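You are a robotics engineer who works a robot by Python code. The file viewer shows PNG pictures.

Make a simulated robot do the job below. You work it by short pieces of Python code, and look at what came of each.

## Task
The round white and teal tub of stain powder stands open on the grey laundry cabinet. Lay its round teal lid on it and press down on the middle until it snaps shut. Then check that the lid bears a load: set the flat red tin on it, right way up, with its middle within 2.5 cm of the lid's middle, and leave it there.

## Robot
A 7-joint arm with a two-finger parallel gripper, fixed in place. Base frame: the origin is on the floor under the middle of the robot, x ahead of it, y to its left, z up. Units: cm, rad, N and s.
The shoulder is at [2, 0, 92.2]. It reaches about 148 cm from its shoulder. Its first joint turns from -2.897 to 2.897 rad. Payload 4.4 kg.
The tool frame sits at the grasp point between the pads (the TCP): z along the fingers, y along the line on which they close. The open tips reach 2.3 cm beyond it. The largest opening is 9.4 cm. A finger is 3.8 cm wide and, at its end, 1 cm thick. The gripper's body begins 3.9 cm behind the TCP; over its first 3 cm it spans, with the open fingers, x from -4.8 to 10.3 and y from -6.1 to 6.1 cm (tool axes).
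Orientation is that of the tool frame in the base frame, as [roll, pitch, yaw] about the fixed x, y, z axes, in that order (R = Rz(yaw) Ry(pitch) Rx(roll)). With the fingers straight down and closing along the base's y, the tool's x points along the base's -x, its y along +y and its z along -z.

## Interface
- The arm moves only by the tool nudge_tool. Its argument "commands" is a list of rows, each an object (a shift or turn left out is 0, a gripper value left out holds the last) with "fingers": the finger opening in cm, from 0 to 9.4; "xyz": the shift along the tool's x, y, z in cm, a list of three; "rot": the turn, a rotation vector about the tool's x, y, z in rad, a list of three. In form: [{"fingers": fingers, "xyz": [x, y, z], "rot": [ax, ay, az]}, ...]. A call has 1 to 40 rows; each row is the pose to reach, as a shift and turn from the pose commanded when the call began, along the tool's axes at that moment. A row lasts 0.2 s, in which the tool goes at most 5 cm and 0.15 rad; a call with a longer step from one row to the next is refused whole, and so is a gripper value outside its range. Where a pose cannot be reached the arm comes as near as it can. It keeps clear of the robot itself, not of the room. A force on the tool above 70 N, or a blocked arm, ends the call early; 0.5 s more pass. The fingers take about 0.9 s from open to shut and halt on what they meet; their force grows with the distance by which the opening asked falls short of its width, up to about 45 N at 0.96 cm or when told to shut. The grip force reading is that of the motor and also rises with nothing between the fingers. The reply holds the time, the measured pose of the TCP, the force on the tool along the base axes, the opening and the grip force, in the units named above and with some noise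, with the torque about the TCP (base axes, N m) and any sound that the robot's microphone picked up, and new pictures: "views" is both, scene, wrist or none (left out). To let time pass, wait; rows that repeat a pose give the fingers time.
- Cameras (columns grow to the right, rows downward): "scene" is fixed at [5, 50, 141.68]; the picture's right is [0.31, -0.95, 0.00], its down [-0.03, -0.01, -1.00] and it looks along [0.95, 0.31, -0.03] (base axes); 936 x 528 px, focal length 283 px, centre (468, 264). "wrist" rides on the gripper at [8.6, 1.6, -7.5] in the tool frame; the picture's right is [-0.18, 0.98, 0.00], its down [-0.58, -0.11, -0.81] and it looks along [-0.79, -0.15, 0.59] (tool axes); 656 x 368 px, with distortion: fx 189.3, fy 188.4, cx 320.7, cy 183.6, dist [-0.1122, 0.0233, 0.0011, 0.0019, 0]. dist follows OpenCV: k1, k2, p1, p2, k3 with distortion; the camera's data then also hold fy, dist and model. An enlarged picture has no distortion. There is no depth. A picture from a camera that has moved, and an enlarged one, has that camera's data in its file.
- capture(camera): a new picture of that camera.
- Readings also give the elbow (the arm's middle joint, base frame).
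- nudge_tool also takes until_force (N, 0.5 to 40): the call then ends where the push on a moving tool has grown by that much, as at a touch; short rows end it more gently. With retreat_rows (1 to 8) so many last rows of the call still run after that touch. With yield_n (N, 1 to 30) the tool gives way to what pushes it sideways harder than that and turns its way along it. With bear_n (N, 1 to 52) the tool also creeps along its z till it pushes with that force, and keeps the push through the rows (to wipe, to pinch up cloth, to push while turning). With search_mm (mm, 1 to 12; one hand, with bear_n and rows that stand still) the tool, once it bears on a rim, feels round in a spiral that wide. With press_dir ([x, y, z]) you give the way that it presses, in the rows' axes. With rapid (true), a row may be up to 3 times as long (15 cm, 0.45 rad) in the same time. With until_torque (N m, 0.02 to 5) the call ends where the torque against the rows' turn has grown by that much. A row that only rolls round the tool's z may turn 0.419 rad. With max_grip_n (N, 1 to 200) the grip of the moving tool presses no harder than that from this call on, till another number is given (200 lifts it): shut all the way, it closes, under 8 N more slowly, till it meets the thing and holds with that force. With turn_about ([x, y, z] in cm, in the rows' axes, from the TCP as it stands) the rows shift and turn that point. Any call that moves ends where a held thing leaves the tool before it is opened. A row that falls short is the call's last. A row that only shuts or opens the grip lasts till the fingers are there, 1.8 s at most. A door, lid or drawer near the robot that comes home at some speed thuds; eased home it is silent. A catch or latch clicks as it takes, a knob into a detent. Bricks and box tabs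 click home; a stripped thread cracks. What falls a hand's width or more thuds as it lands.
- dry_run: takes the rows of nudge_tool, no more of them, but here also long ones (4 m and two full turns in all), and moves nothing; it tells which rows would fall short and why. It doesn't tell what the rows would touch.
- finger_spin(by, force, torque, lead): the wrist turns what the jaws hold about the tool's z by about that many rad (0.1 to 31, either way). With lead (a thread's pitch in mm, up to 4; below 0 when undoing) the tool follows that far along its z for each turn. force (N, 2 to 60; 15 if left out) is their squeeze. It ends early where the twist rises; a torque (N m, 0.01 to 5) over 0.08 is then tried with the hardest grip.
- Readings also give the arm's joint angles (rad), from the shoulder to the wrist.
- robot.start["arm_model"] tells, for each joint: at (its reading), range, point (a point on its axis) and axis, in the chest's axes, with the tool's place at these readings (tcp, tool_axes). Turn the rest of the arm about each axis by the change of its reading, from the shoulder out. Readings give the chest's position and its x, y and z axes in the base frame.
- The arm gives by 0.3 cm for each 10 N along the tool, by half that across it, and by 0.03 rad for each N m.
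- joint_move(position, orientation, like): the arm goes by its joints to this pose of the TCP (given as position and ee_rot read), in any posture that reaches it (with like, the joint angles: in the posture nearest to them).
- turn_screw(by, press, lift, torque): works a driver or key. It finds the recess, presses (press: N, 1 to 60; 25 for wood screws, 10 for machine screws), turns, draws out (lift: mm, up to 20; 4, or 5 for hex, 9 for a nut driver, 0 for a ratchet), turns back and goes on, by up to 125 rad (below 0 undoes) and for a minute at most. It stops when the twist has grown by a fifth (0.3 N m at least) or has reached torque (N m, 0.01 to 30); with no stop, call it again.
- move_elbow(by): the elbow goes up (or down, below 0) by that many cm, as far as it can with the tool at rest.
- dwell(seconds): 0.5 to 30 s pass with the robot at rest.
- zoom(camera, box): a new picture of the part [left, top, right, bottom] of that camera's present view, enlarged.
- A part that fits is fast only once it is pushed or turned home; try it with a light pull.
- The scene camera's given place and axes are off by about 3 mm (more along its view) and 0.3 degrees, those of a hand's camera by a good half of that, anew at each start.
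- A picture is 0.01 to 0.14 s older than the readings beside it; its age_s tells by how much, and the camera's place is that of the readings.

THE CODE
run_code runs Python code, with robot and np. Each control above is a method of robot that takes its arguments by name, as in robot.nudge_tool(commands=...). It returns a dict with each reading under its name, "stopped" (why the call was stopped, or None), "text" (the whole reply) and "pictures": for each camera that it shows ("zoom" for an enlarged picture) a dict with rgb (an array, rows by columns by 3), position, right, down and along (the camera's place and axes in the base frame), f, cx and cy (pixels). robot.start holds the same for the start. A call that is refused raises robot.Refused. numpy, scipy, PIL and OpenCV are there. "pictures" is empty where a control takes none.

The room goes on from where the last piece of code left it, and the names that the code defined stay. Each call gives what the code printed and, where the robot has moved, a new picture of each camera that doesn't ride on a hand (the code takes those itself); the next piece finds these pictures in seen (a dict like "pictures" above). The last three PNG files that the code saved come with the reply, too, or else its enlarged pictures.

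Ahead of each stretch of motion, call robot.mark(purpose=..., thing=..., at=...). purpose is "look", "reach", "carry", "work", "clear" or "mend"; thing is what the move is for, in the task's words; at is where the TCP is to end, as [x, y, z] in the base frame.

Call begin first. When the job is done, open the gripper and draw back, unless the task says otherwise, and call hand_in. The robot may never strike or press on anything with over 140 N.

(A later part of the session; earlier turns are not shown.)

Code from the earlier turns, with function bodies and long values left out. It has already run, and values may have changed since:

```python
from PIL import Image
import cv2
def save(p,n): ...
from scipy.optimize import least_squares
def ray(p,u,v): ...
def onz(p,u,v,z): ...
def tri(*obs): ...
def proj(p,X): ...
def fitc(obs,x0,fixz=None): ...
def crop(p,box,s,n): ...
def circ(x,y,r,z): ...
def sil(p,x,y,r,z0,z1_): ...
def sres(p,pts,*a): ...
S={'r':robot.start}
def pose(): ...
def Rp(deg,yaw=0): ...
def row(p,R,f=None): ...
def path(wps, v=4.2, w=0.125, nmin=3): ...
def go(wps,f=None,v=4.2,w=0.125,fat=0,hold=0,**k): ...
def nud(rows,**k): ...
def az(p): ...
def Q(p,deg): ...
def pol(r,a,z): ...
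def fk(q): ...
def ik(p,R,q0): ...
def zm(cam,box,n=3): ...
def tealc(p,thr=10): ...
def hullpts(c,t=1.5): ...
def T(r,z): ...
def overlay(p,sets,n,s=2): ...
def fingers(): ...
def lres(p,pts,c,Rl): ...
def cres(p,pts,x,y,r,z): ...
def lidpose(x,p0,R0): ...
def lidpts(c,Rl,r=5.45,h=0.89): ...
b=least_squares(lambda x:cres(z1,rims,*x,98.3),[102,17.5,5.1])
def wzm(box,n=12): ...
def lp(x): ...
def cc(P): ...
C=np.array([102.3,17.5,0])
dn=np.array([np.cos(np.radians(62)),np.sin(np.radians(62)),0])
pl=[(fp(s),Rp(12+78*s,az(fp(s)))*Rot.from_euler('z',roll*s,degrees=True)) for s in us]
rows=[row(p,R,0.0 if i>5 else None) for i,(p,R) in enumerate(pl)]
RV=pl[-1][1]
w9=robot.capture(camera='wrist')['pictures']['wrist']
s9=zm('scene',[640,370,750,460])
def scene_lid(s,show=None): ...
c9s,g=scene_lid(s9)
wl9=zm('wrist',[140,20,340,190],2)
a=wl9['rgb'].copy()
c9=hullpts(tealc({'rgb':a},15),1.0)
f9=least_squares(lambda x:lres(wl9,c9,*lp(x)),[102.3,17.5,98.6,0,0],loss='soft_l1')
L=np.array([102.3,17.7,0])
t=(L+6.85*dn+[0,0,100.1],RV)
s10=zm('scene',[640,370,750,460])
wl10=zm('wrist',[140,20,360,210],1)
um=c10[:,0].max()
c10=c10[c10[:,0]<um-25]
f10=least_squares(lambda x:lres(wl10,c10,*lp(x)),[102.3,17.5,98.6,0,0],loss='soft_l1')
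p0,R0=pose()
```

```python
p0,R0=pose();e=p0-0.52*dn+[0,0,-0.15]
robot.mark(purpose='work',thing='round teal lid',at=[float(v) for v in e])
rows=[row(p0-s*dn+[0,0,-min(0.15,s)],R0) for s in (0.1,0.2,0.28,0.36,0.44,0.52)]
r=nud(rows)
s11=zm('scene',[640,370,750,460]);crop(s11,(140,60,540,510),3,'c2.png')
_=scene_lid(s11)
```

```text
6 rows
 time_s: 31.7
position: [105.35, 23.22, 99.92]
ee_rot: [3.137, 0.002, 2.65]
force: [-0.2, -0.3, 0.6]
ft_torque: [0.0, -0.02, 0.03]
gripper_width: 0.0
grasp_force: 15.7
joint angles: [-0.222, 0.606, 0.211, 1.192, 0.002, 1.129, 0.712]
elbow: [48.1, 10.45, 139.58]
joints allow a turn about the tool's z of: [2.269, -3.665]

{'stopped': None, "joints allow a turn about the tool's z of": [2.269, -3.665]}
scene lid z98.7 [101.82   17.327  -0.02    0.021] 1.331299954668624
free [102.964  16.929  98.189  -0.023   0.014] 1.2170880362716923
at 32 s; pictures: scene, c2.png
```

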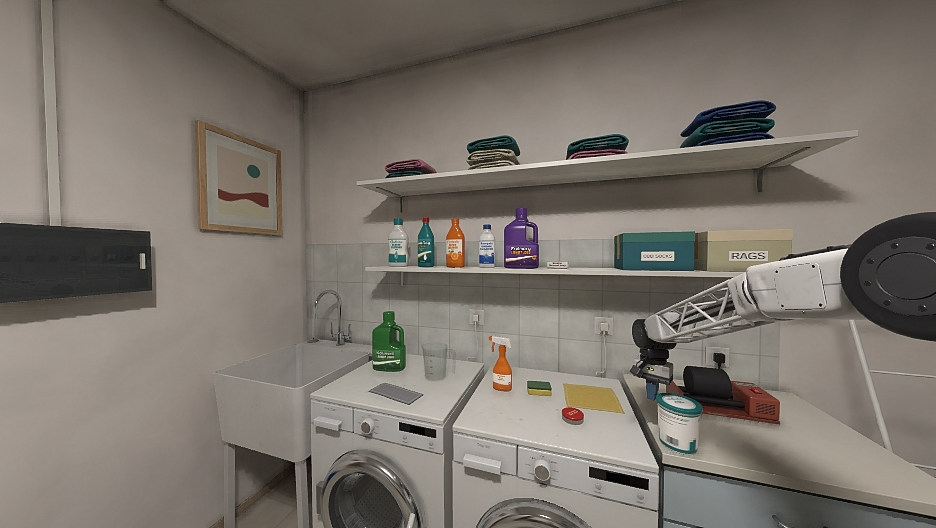

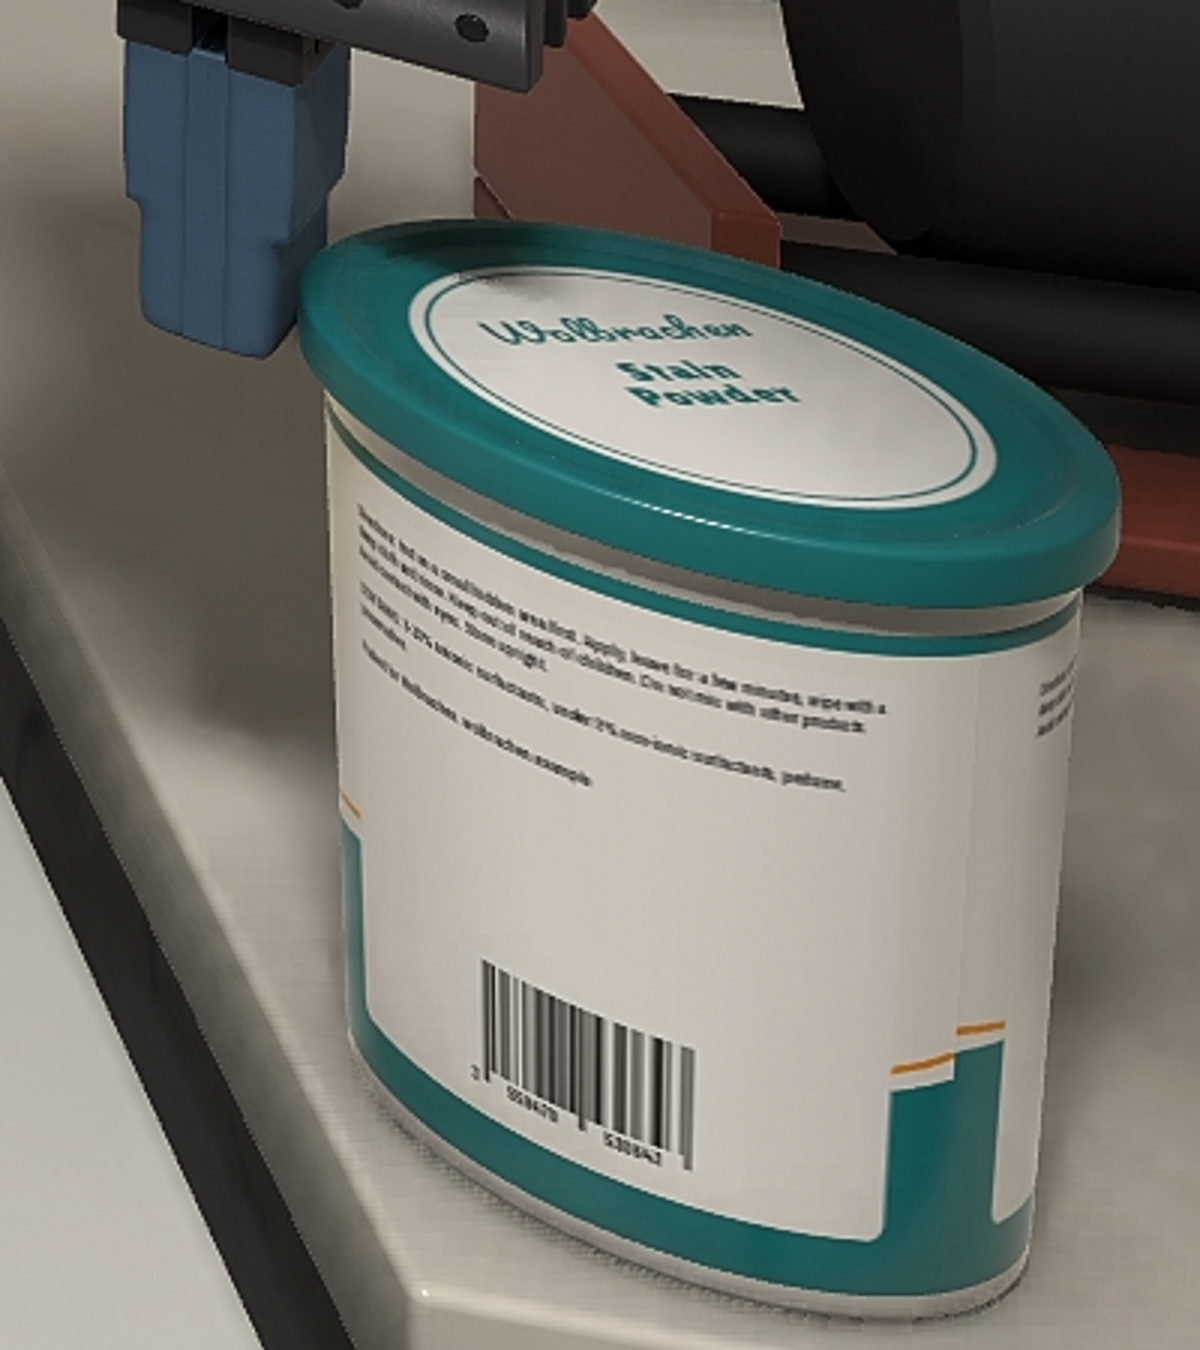

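```python
p0,R0=pose();C=np.array([102.25,17.53,0])
robot.mark(purpose='reach',thing='round teal lid',at=[float(v) for v in C+[0,0,101.0]])
r=go([(p0+0.5*dn+[0,0,1.2],RV),(p0-0.5*dn+[0,0,2.9],RV),(C+1.5*dn+[0,0,102.9],RV),(C+[0,0,101.8],RV)],v=1.5)
def scene_lid(s):
    a=s['rgb'].copy();uu,vv=np.meshgrid(np.arange(936),np.arange(528))
    lim=np.interp(uu,[230,249,260,300,350,400,450,480,498,515],[190,191,203,231,253,266,269,264,256,256]);a[vv>lim]=0
    c=hullpts(tealc({'rgb':a},14),1.0)
    g2=least_squares(lambda x:np.r_[lres(s,c,*lp(x))],[102.3,17.2,98.7,0,0],loss='soft_l1');print('free',g2.x,g2.fun.std())
    g=least_squares(lambda x:np.r_[lres(s,c,*lp(np.r_[102.6,x]))],[17.2,98.7,0,0],loss='soft_l1');print('x fixed',g.x,g.fun.std())
    return c,g
s12=zm('scene',[640,370,750,460]);crop(s12,(200,60,540,330),4,'c2.png');_=scene_lid(s12)
w12=robot.capture(camera='wrist')['pictures']['wrist'];crop(w12,(0,0,656,368),2,'w12.png')
```

```text
9 rows
 time_s: 33.8
position: [102.11, 17.55, 101.94]
ee_rot: [-3.137, -0.004, 2.652]
force: [-0.9, -0.2, 0.4]
ft_torque: [0.03, 0.03, 0.01]
gripper_width: 0.0
grasp_force: 15.9
joint angles: [-0.175, 0.524, 0.232, 1.274, 0.0, 1.117, 0.663]
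elbow: [45.17, 7.87, 142.91]
joints allow a turn about the tool's z of: [2.269, -3.665]

{'stopped': None, "joints allow a turn about the tool's z of": [2.269, -3.665]}
free [102.439  17.039  98.37   -0.001   0.006] 0.7635780985177055
x fixed [16.984 98.299 -0.001  0.005] 0.7700311678935123
at 34 s; pictures: scene, c2.png, w12.png
```

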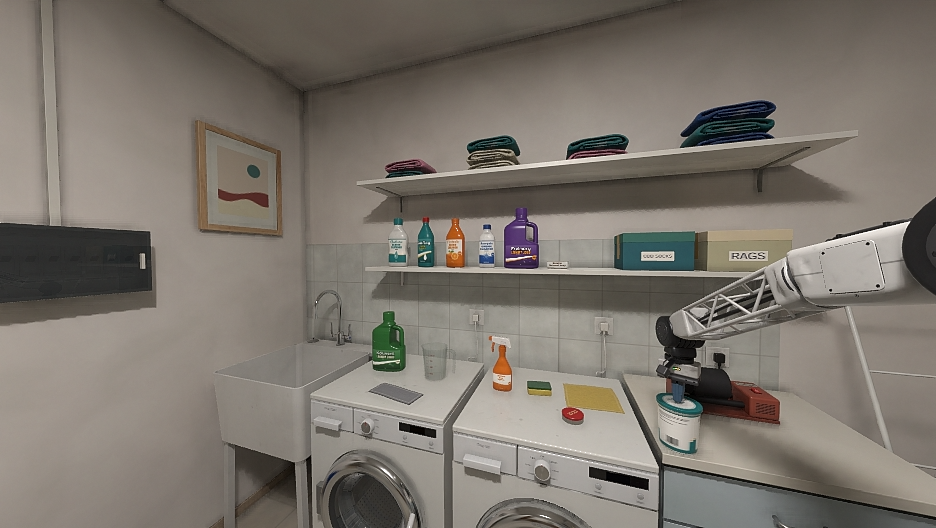

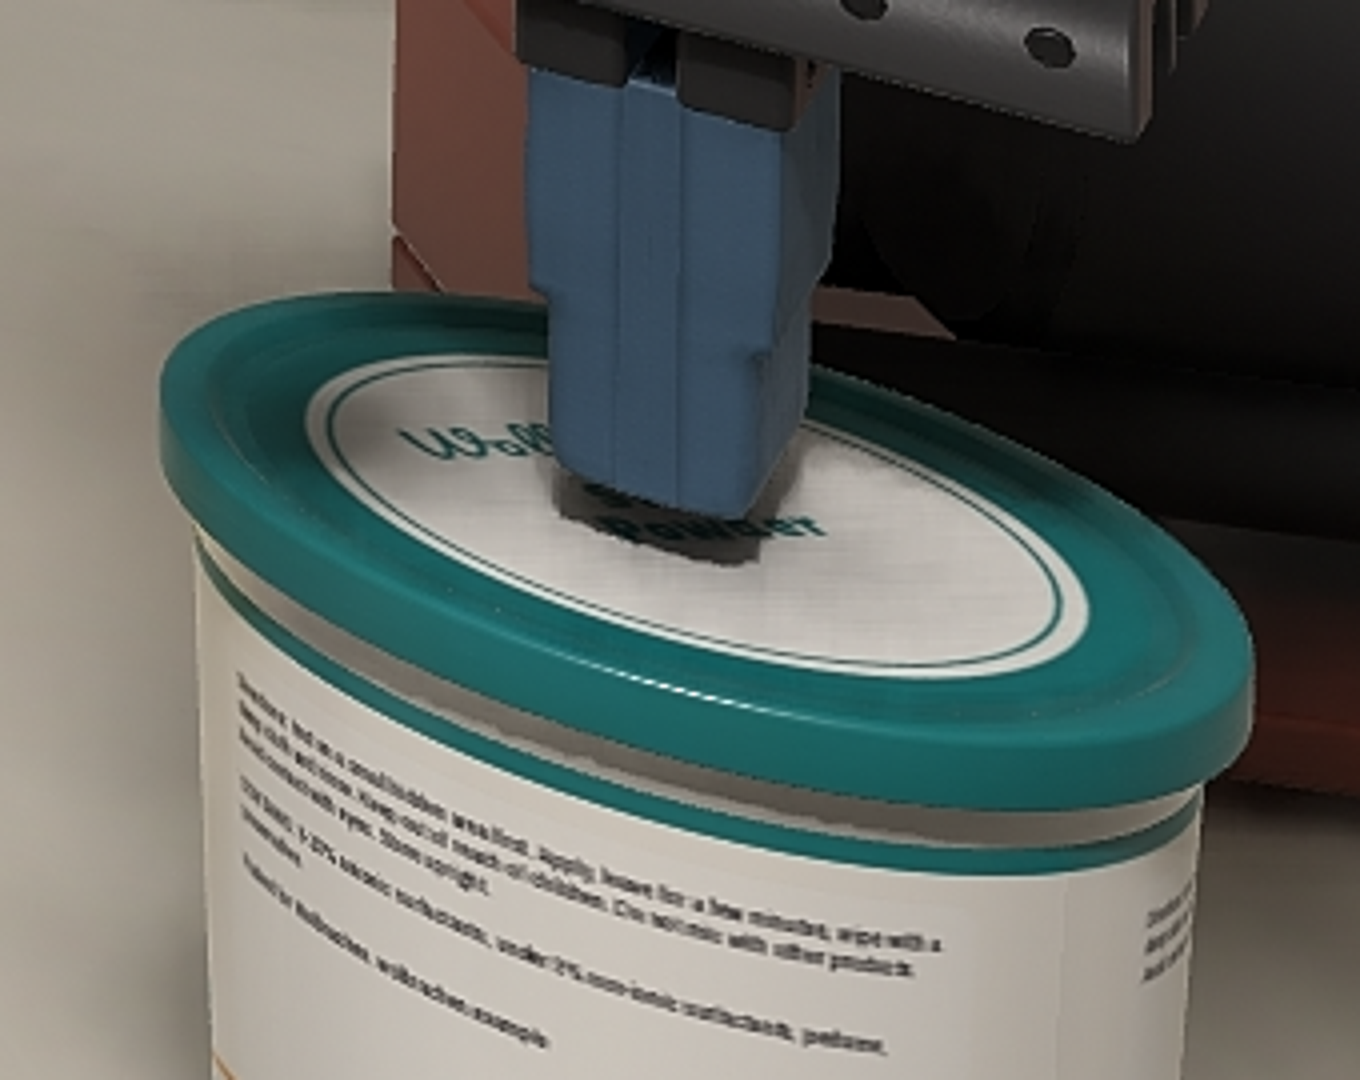

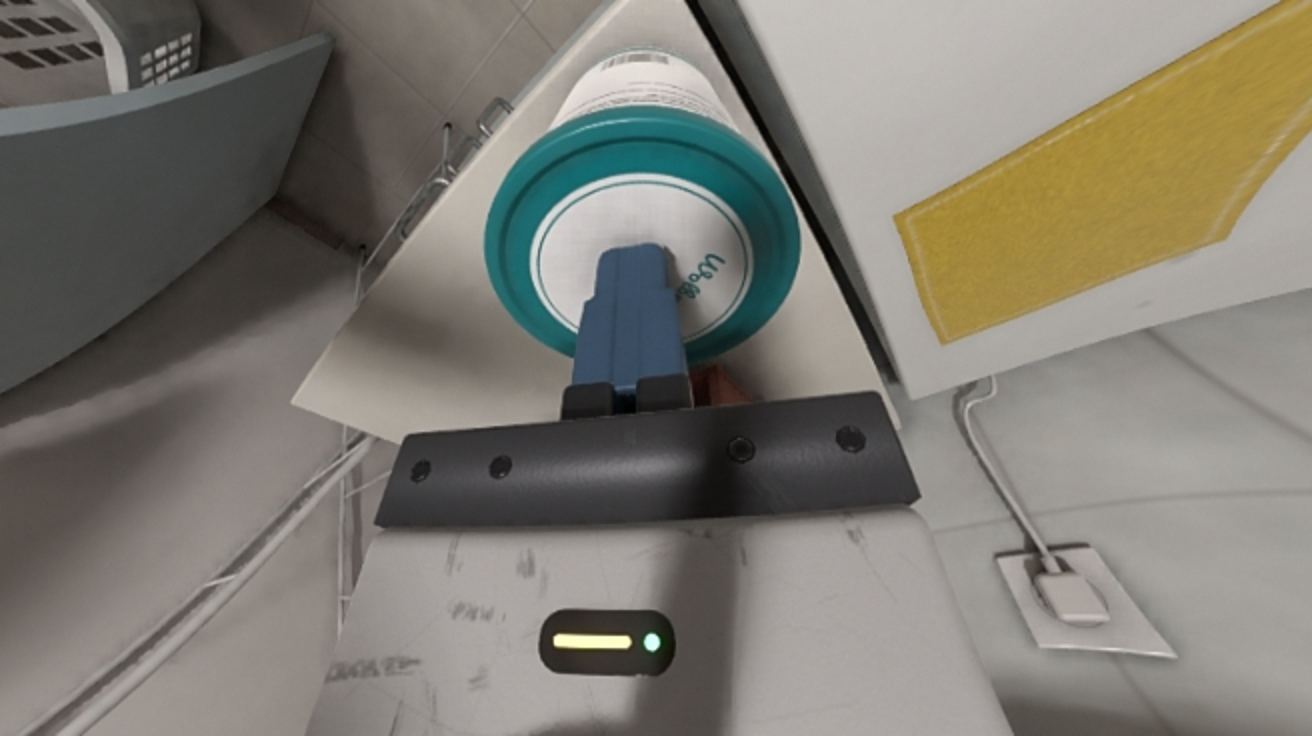

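```python
p0,R0=pose()
robot.mark(purpose='work',thing='round teal lid',at=[float(v) for v in C+[0,0,100.8]])
rows=[row(p0+[min(0.08,0.03*i),0,-0.16*i],R0) for i in range(1,18)]
r=nud(rows,until_force=35)
print(r['text'])
s13=zm('scene',[640,370,750,460]);crop(s13,(200,60,540,330),4,'c2.png');_=scene_lid(s13)
```

```text
17 rows
 time_s: 37.8
position: [102.29, 17.62, 101.19]
ee_rot: [-3.14, 0.0, 2.65]
force: [0.0, -0.4, 2.7]
ft_torque: [0.01, 0.02, -0.01]
gripper_width: 0.0
grasp_force: 16.2
joint angles: [-0.173, 0.525, 0.237, 1.274, 0.0, 1.107, 0.663]
elbow: [44.96, 7.46, 142.52]
joints allow a turn about the tool's z of: [2.269, -3.665]

{'stopped': "stopped in row 17: the force on the tool changed by as much as was asked; the commanded pose now lies on the row's line, as far along as the tool got", "joints allow a turn about the tool's z of": [2.269, -3.665], 'heard': 'snap', 'stopped in row 17': "the force on the tool changed by as much as was asked; the commanded pose now lies on the row's line, as far along as the tool got"}
time_s: 37.8
position: [102.29, 17.62, 101.19]
ee_rot: [-3.14, 0.0, 2.65]
force: [0.0, -0.4, 2.7]
ft_torque: [0.01, 0.02, -0.01]
gripper_width: 0.0
grasp_force: 16.2
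joint angles: [-0.173, 0.525, 0.237, 1.274, 0.0, 1.107, 0.663]
elbow: [44.96, 7.46, 142.52]
joints allow a turn about the tool's z of: [2.269, -3.665]
chest position: [0.05, 0.17, 92.22]
chest axes: [[1.0, 0.0, 0.0], [0.0, 1.0, 0.0], [0.0, 0.0, 1.0]]
heard: snap
stopped in row 17: the force on the tool changed by as much as was asked; the commanded pose now lies on the row's line, as far along as the tool got
free [102.565  17.02   98.206  -0.001   0.006] 0.9195788459694045
x fixed [17.008 98.191 -0.001  0.005] 0.9212517962429843
at 38 s; pictures: scene, c2.png
```

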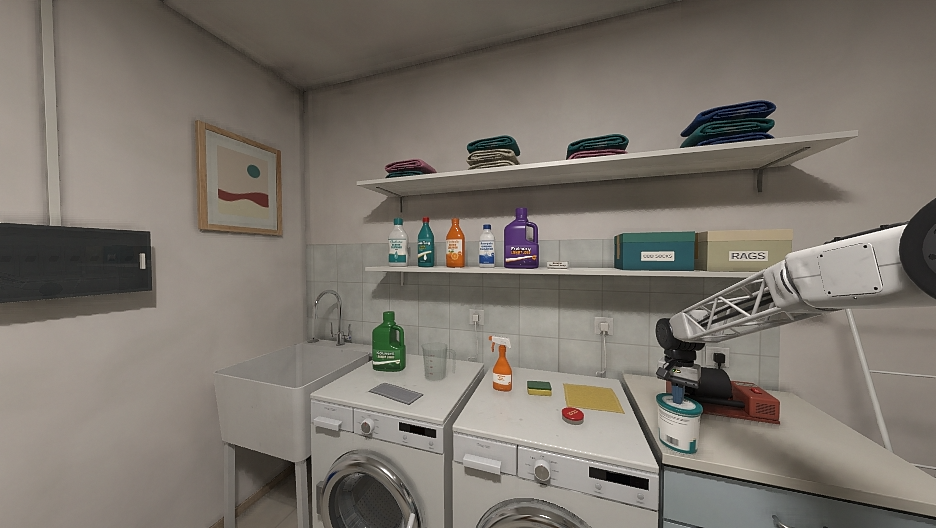

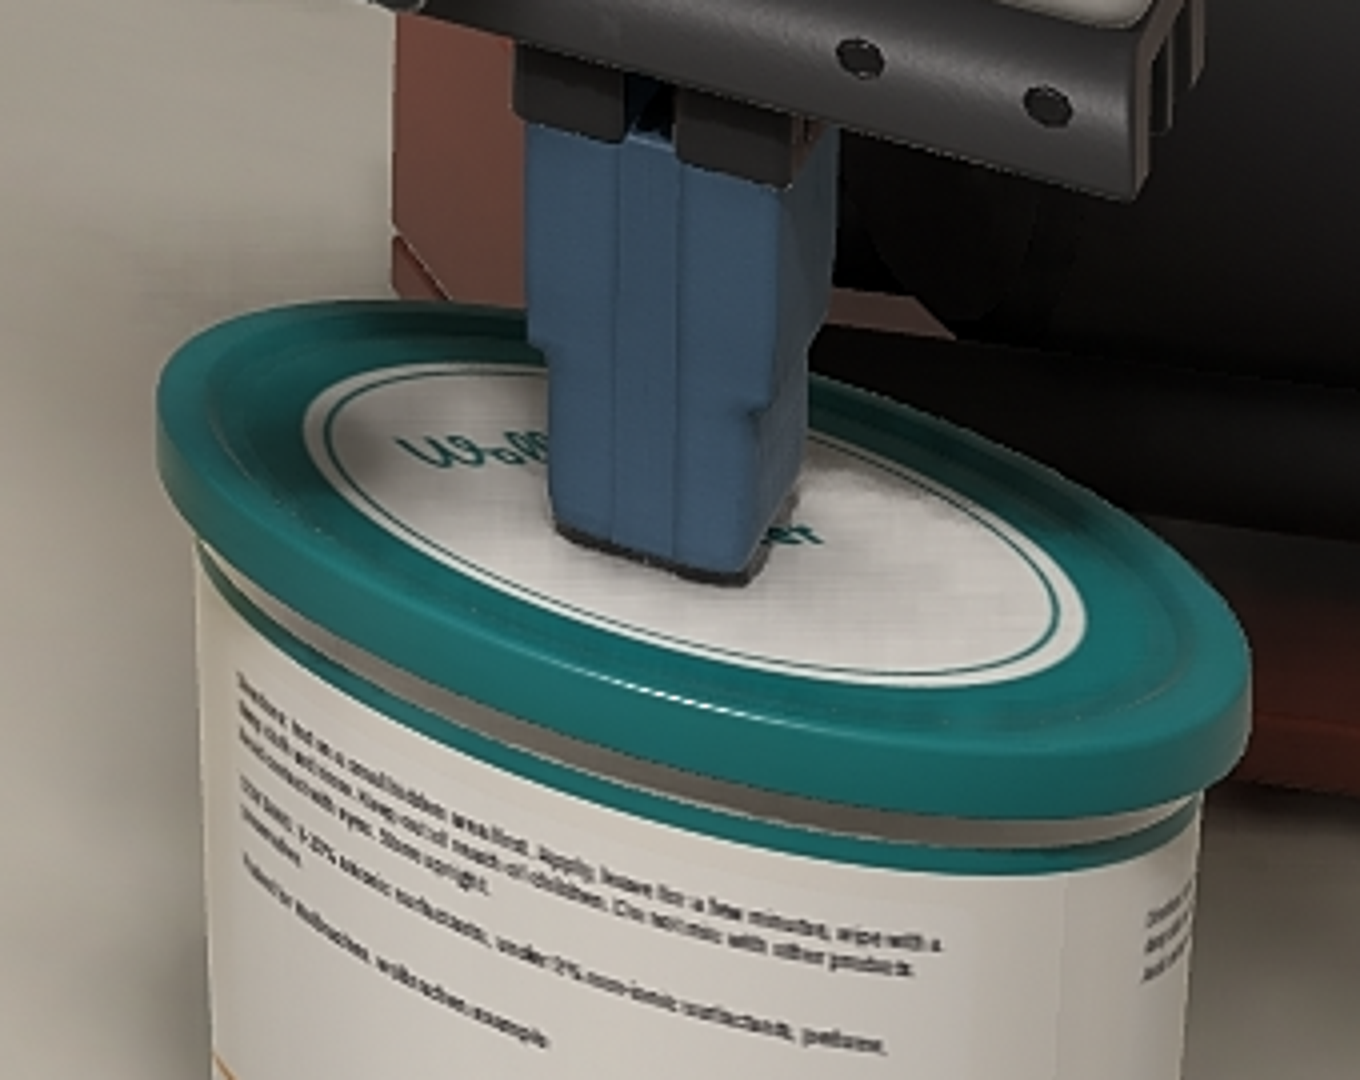

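```python
p0,R0=pose();TN=np.array([107.2,46.5,0])
robot.mark(purpose='reach',thing='flat red tin',at=[float(v) for v in TN+[0,0,88.2]])
wps=[(p0+[0,0.5,3],RV),(p0+[1.8,10,4],RV),(TN+[-0.6,-3.5,99],RV),(TN+[0,0,94],RV)]
pl=path(wps,3.8);rows=[row(p,R,9.4 if i>=2 else None) for i,(p,R) in enumerate(pl)]
d=robot.dry_run(commands=rows)['text'];print(d)
if 'every row' in d:
    r=nud(rows)
    w14=robot.capture(camera='wrist')['pictures']['wrist'];crop(w14,(0,0,656,368),2,'w14.png')
    wl14=zm('wrist',[240,30,400,170],1);crop(wl14,(0,0,656,373),2,'wl14.png')
    s14=zm('scene',[520,370,630,440]);save(s14,'s14.png')
```

```text
every row is in reach
12 rows
 time_s: 40.6
position: [107.1, 46.52, 93.85]
ee_rot: [-3.14, 0.001, 2.658]
force: [0.3, -0.5, 0.2]
ft_torque: [-0.01, -0.01, 0.01]
gripper_width: 9.39
grasp_force: 0.0
joint angles: [-0.417, 0.803, 0.182, 0.97, -0.003, 1.189, 0.901]
elbow: [52.56, 22.31, 130.23]
joints allow a turn about the tool's z of: [2.094, -3.84]

{'stopped': None, "joints allow a turn about the tool's z of": [2.094, -3.84]}
at 41 s; pictures: scene, w14.png, wl14.png, s14.png
```

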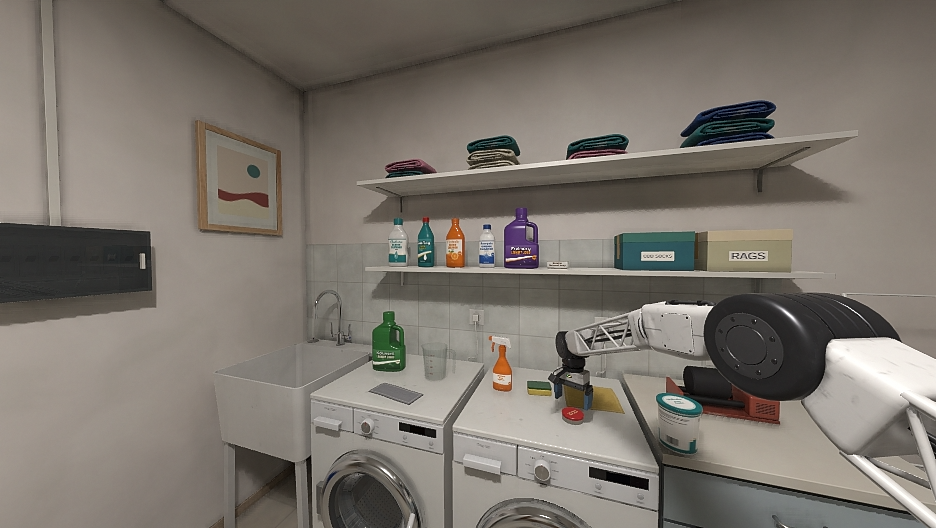

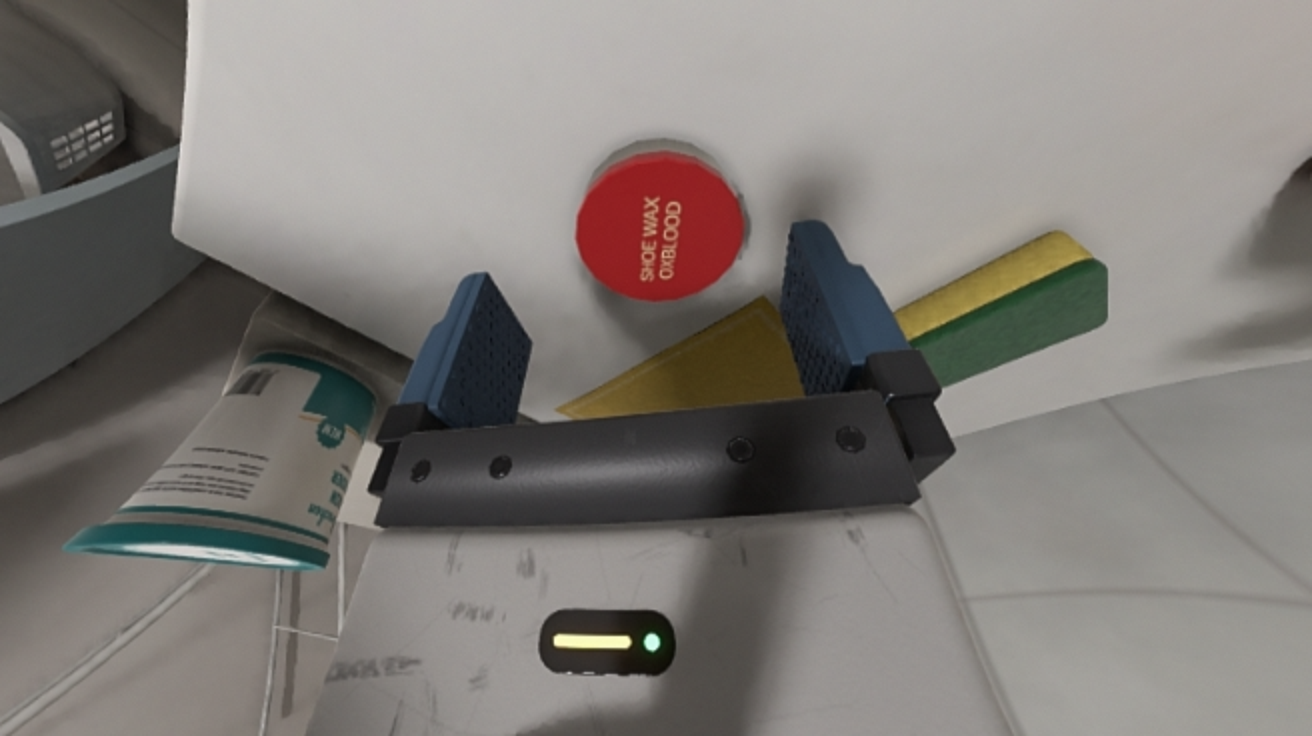

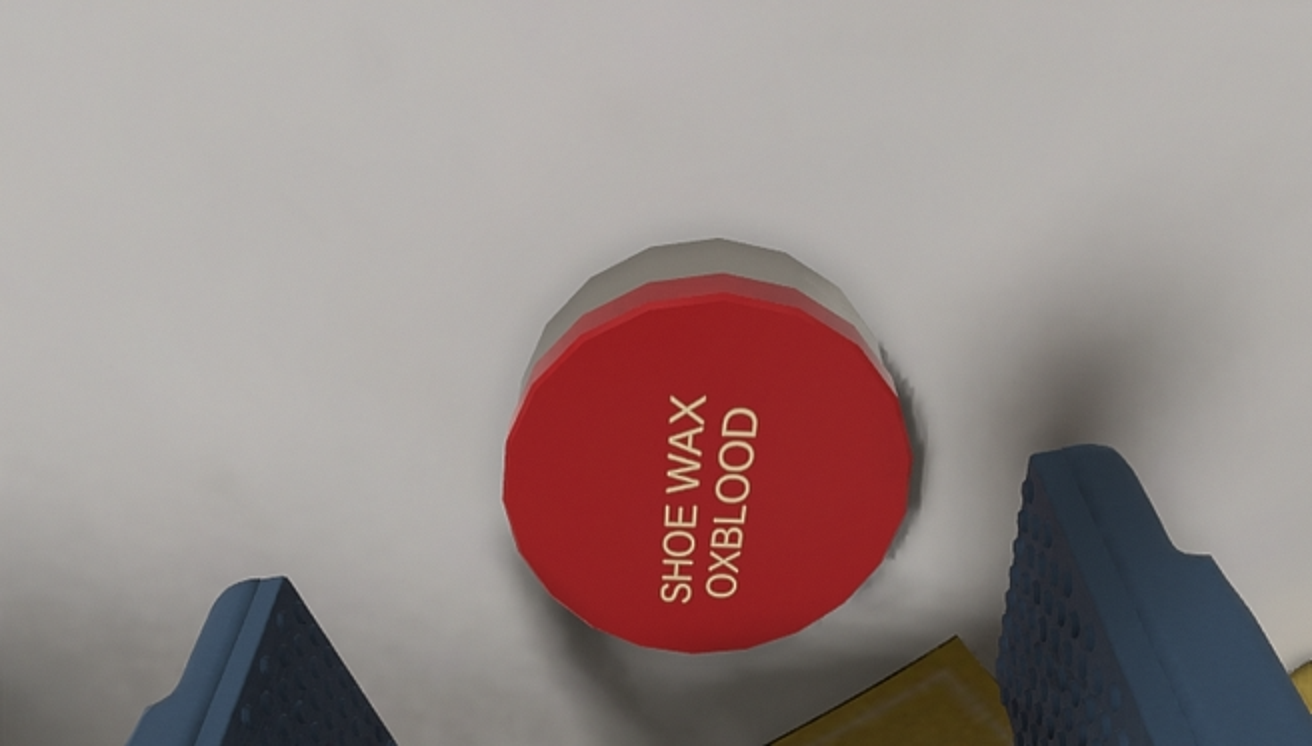

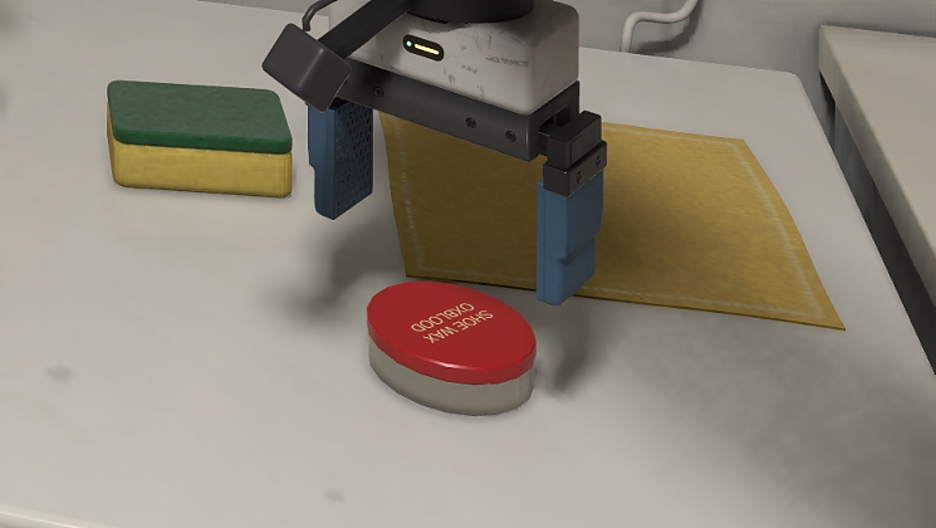

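```python
def redc(p):
    a=p['rgb'].astype(float);m=((a[...,0]-a[...,1]>40)&(a[...,0]>1.6*a[...,1])&(abs(a[...,1]-a[...,2])<20)).astype(np.uint8)
    cs,_=cv2.findContours(m,cv2.RETR_EXTERNAL,cv2.CHAIN_APPROX_NONE); return hullpts(max(cs,key=cv2.contourArea)[:,0,:].astype(float))
cw,cs_=redc(wl14),redc(s14)
for z in (87,87.3,87.6,87.9):
    a=least_squares(lambda x:sres(wl14,cw,*x,z-0.75,z),[107,46,3.6]);c=least_squares(lambda x:sres(s14,cs_,x[0],x[1],x[2],z-x[3],z),[107,46,3.6,0.8])
    print(z,a.x,round(a.fun.std(),2),c.x,round(c.fun.std(),2))
bw=(np.array([(547,324),(591,278),(652,247),(719,238),(785,253),(838,288)],float)+.5)/2-.5
for z in (85,85.3,85.6): print(z,least_squares(lambda x:cres(wl14,bw,*x,z),[107,46,3.6]).x)
print('cloth corner',tri((wl14,478,317.5),(s14,406,276)))
wq=zm('wrist',[345,80,400,145],1);save(wq,'wq.png')
```

```text
87 [108.434  46.295   3.662] 0.9 [108.606  45.951   3.59    0.737] 0.45
87.3 [108.261  46.412   3.583] 0.91 [108.038  45.973   3.57    0.733] 0.45
87.6 [108.088  46.529   3.505] 0.92 [107.47   45.995   3.551   0.728] 0.45
87.9 [107.915  46.646   3.427] 0.93 [106.901  46.017   3.531   0.724] 0.45
85 [108.327  46.376   3.584]
85.3 [108.175  46.479   3.518]
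85.6 [108.022  46.582   3.452]
cloth corner (array([116.838,  47.883,  84.564]), [0.19, 0.19])
at 41 s; pictures: wq.png
```

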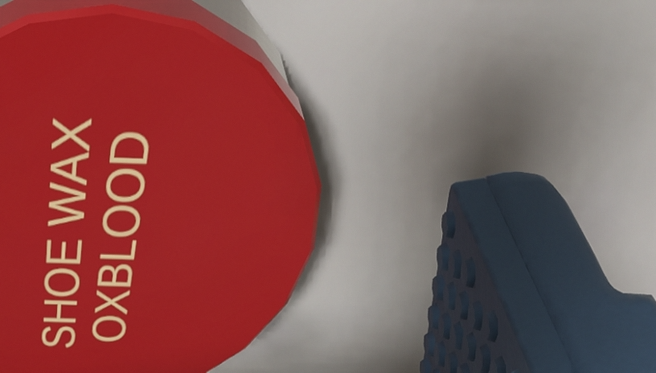

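```python
TN=np.array([108.3,46.4,0]);t=(TN+[0,0,87.85],RV)
robot.mark(purpose='reach',thing='flat red tin',at=[float(v) for v in t[0]])
rows=[row(p,R) for p,R in path([(TN+[-0.15,0,90.8],RV),t],1.6)]+[row(*t,0.0)]
r=nud(rows,max_grip_n=18)
zg=pose()[0].copy()
w15=robot.capture(camera='wrist')['pictures']['wrist'];crop(w15,(0,0,656,368),2,'w15.png')
s15=zm('scene',[520,370,630,440]);save(s15,'s15.png')
```

```text
7 rows
 time_s: 47.3
position: [108.45, 46.46, 89.42]
ee_rot: [3.13, -0.008, 2.651]
force: [1.9, 3.8, 30.1]
ft_torque: [0.38, 0.24, 0.01]
gripper_width: 0.04
grasp_force: 5.9
joint angles: [-0.408, 0.846, 0.19, 0.946, 0.016, 1.157, 0.892]
elbow: [54.26, 22.36, 127.51]
joints allow a turn about the tool's z of: [2.094, -3.84]

{'stopped': None, "joints allow a turn about the tool's z of": [2.094, -3.84]}
at 47 s; pictures: scene, w15.png, s15.png
```

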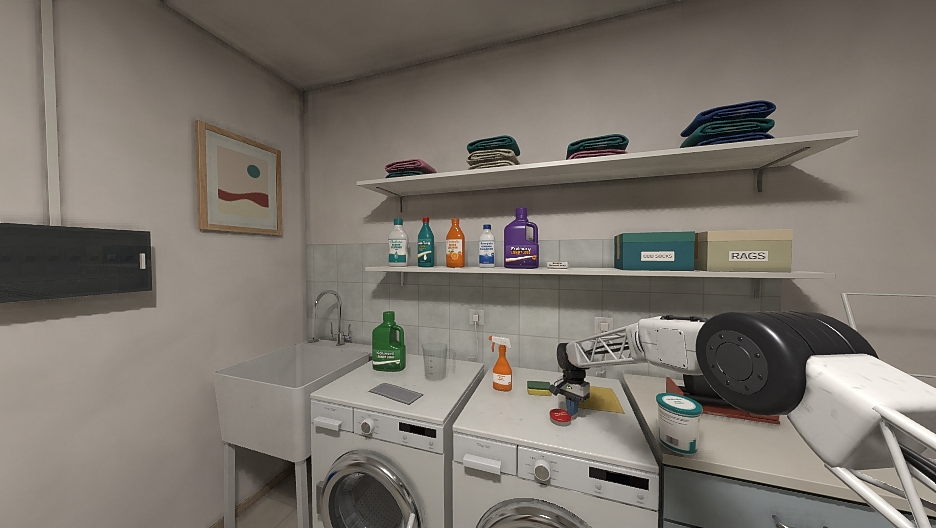

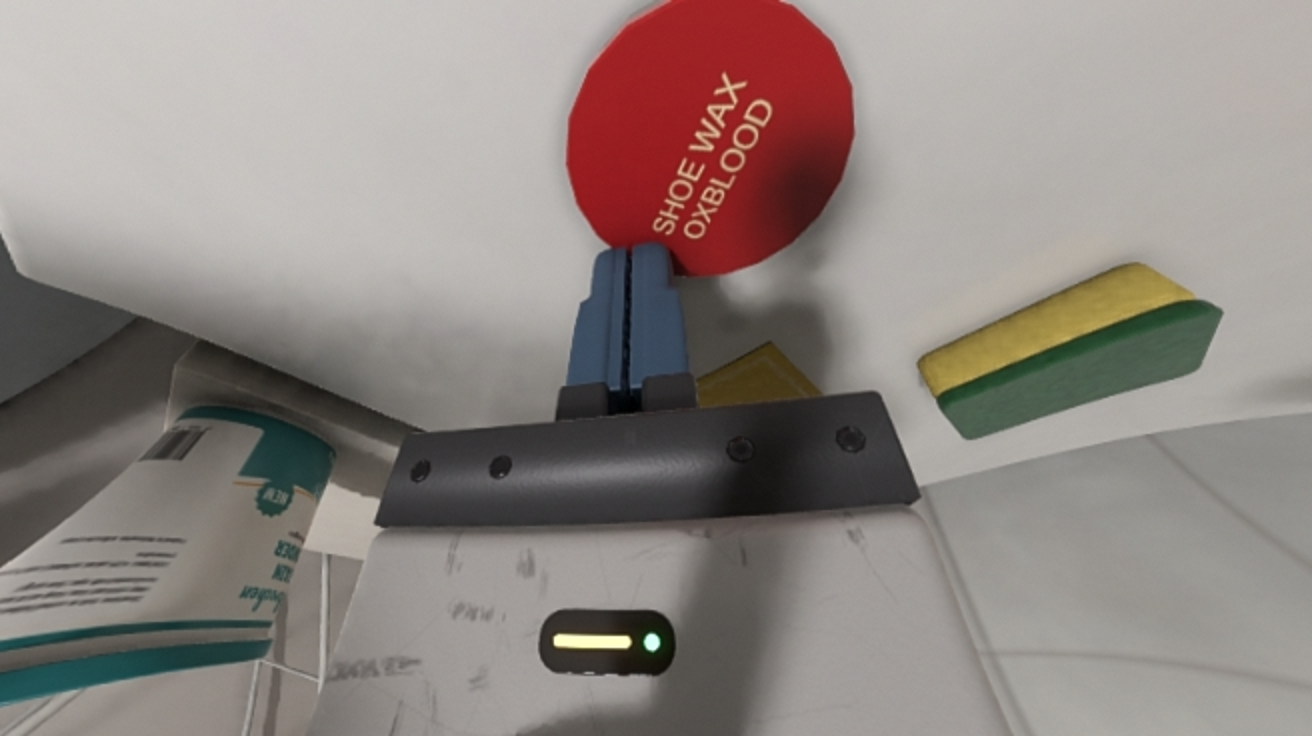

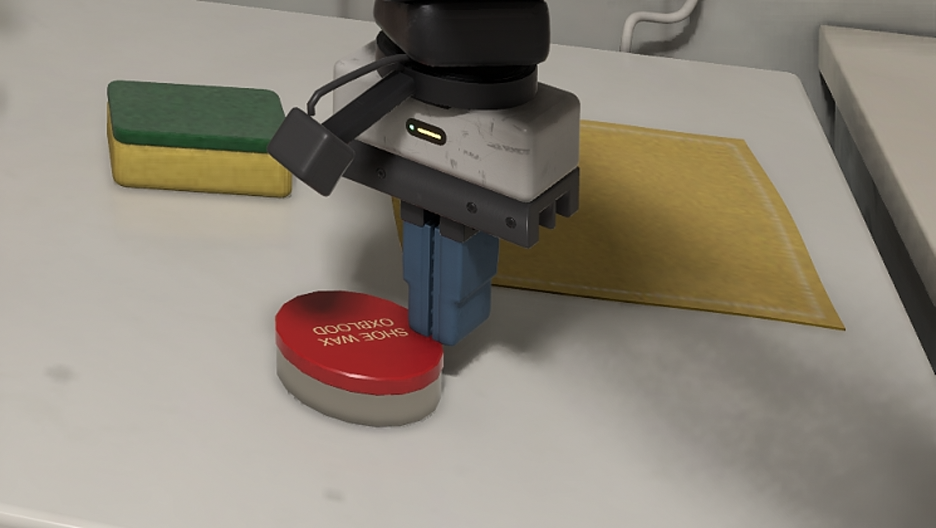

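```python
c=least_squares(lambda x:sres(s15,redc(s15),x[0],x[1],x[2],87.25-x[3],87.25),[105,50,3.6,0.8]);print(c.x,c.fun.std())
TN2=np.array([c.x[0]+0.16,c.x[1]+0.42,0])
S['r']=dict(S['r'],position=list(TN+[0,0,87.85]),ee_rot=list(RV.as_euler('xyz')))  # rows start from the commanded pose
robot.mark(purpose='mend',thing='flat red tin',at=[float(v) for v in TN2+[0,0,92.3]])
pl=path([(TN+[0,0,90.8],RV),((TN+TN2)/2+[0,0,92.2],RV),(TN2+[0,0,92.3],RV)],1.2)
rows=[row(p,R,9.4 if p[2]>90.3 else None) for p,R in pl]
r=nud(rows)
w16=robot.capture(camera='wrist')['pictures']['wrist'];crop(w16,(0,0,656,368),2,'w16.png')
wl16=zm('wrist',[240,30,400,170],1)
s16=zm('scene',[520,370,630,440]);save(s16,'s16.png')
for z in (87,87.25,87.5):
    a=least_squares(lambda x:sres(wl16,redc(wl16),*x,z-0.75,z),[105,50,3.6]);c=least_squares(lambda x:sres(s16,redc(s16),x[0],x[1],x[2],z-x[3],z),[105,50,3.6,0.8])
    print(z,a.x,round(a.fun.std(),2),c.x,round(c.fun.std(),2))
```

```text
[105.888  49.989   3.555   0.706] 0.7044040058547114
9 rows
 time_s: 49.7
position: [106.03, 50.32, 92.29]
ee_rot: [-3.141, 0.0, 2.651]
force: [0.0, 0.3, 0.5]
ft_torque: [0.0, -0.02, 0.01]
gripper_width: 9.36
grasp_force: 0.0
joint angles: [-0.45, 0.822, 0.185, 0.951, 0.0, 1.183, 0.941]
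elbow: [52.34, 24.23, 129.3]
joints allow a turn about the tool's z of: [1.92, -3.84]

{'stopped': None, "joints allow a turn about the tool's z of": [1.92, -3.84]}
87 [106.004  50.32    3.641] 1.01 [106.283  49.876   3.582   0.74 ] 0.41
87.25 [105.869  50.429   3.568] 1.02 [105.82   49.876   3.566   0.737] 0.41
87.5 [105.734  50.538   3.495] 1.03 [105.357  49.877   3.55    0.734] 0.41
at 50 s; pictures: scene, w16.png, s16.png
```

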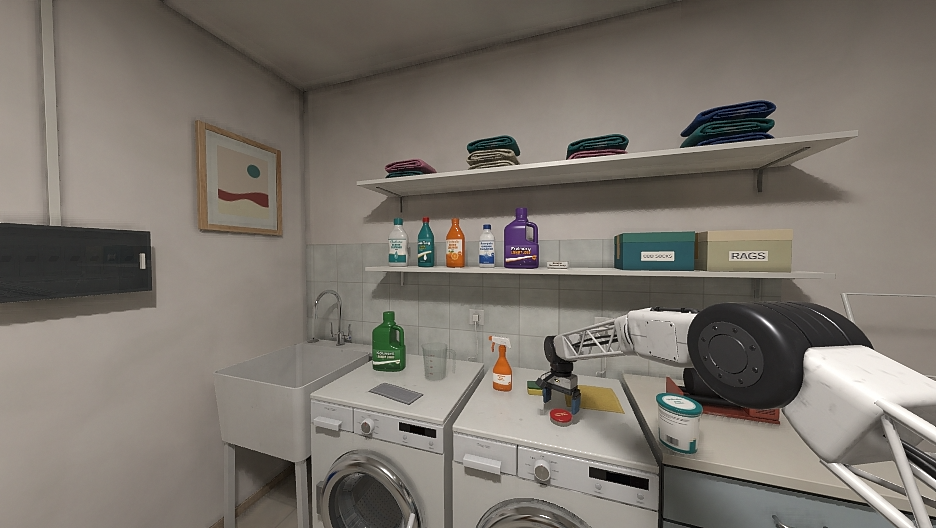

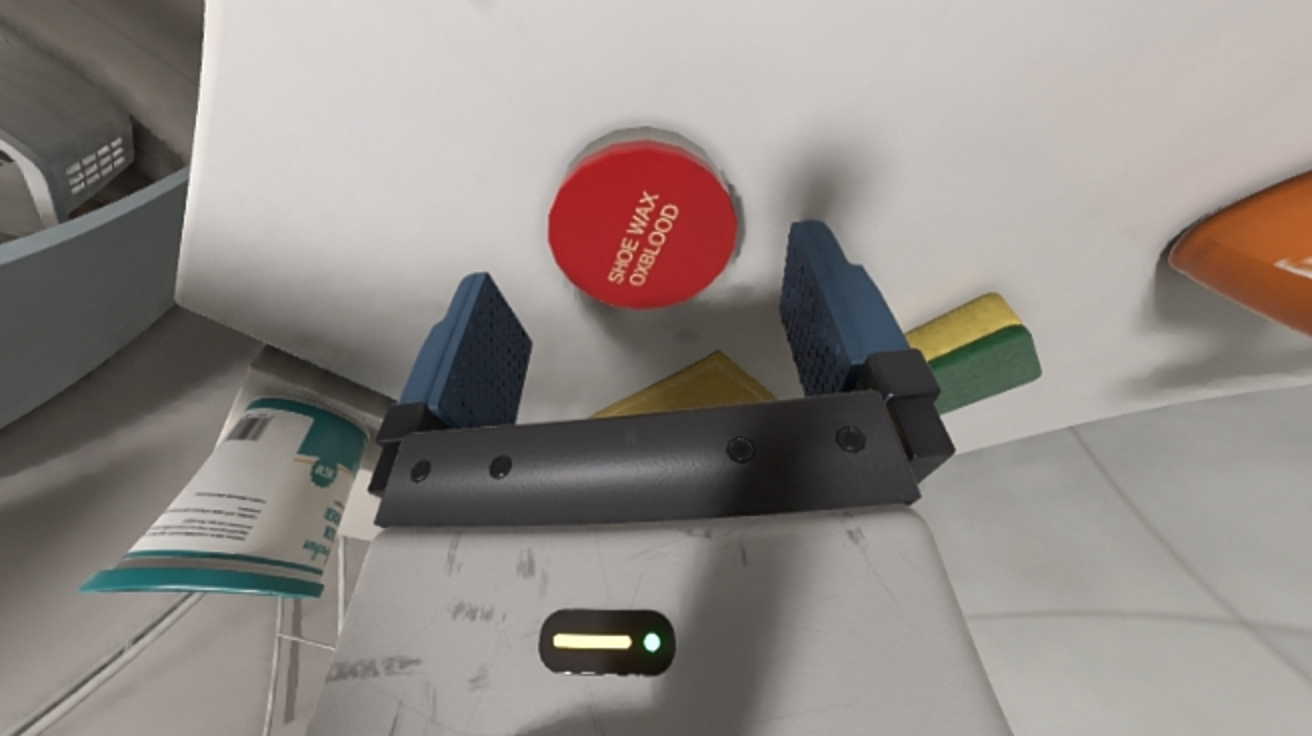

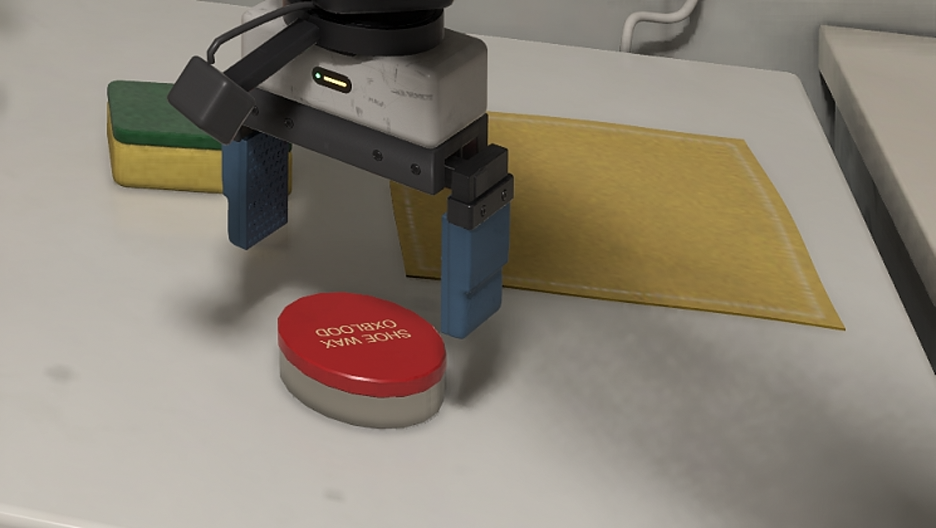

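```python
TN2=np.array([105.9,50.4,0]);t=(TN2+[0,0,87.8],RV)
robot.mark(purpose='reach',thing='flat red tin',at=[float(v) for v in t[0]])
r=go([t],f=9.4,v=1.2,until_force=5)
s17=zm('scene',[520,370,630,440],1);save(s17,'s17.png')
wl17=zm('wrist',[240,50,400,200],1)
a=least_squares(lambda x:sres(wl17,redc(wl17),*x,86.5,87.25),[105,50,3.6]);off=pose()[1].inv().apply(np.r_[a.x[:2],87.25]-pose()[0]);print(a.x,off)
if r['stopped'] is None and np.hypot(*off[:2])<0.7:
    r=nud([{'fingers':0.0}],max_grip_n=18); zg=pose()[0].copy()
w17=robot.capture(camera='wrist')['pictures']['wrist'];crop(w17,(0,0,656,368),2,'w17.png')
```

```text
6 rows
 time_s: 52.0
position: [105.92, 50.29, 87.77]
ee_rot: [-3.141, -0.002, 2.651]
force: [0.1, 0.2, -0.1]
ft_torque: [0.06, -0.03, -0.01]
gripper_width: 9.36
grasp_force: 0.0
joint angles: [-0.452, 0.84, 0.208, 0.96, 0.0, 1.136, 0.942]
elbow: [53.14, 24.75, 127.32]
joints allow a turn about the tool's z of: [1.92, -3.84]

{'stopped': None, "joints allow a turn about the tool's z of": [1.92, -3.84]}
[105.852  50.444   3.521] [0.131 0.104 0.52 ]
1 rows
 time_s: 53.7
position: [105.91, 50.29, 87.76]
ee_rot: [-3.141, -0.002, 2.651]
force: [0.3, 0.1, 0.6]
mean force: [0.19, 0.16, 0.09]
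ft_torque: [0.02, 0.02, -0.01]
gripper_width: 7.04
grasp_force: 15.9
joint angles: [-0.452, 0.84, 0.208, 0.96, 0.0, 1.134, 0.942]
elbow: [53.14, 24.75, 127.32]
joints allow a turn about the tool's z of: [1.92, -3.84]

{'stopped': None, 'mean force': [0.19, 0.16, 0.09], "joints allow a turn about the tool's z of": [1.92, -3.84]}
at 54 s; pictures: scene, s17.png, w17.png
```

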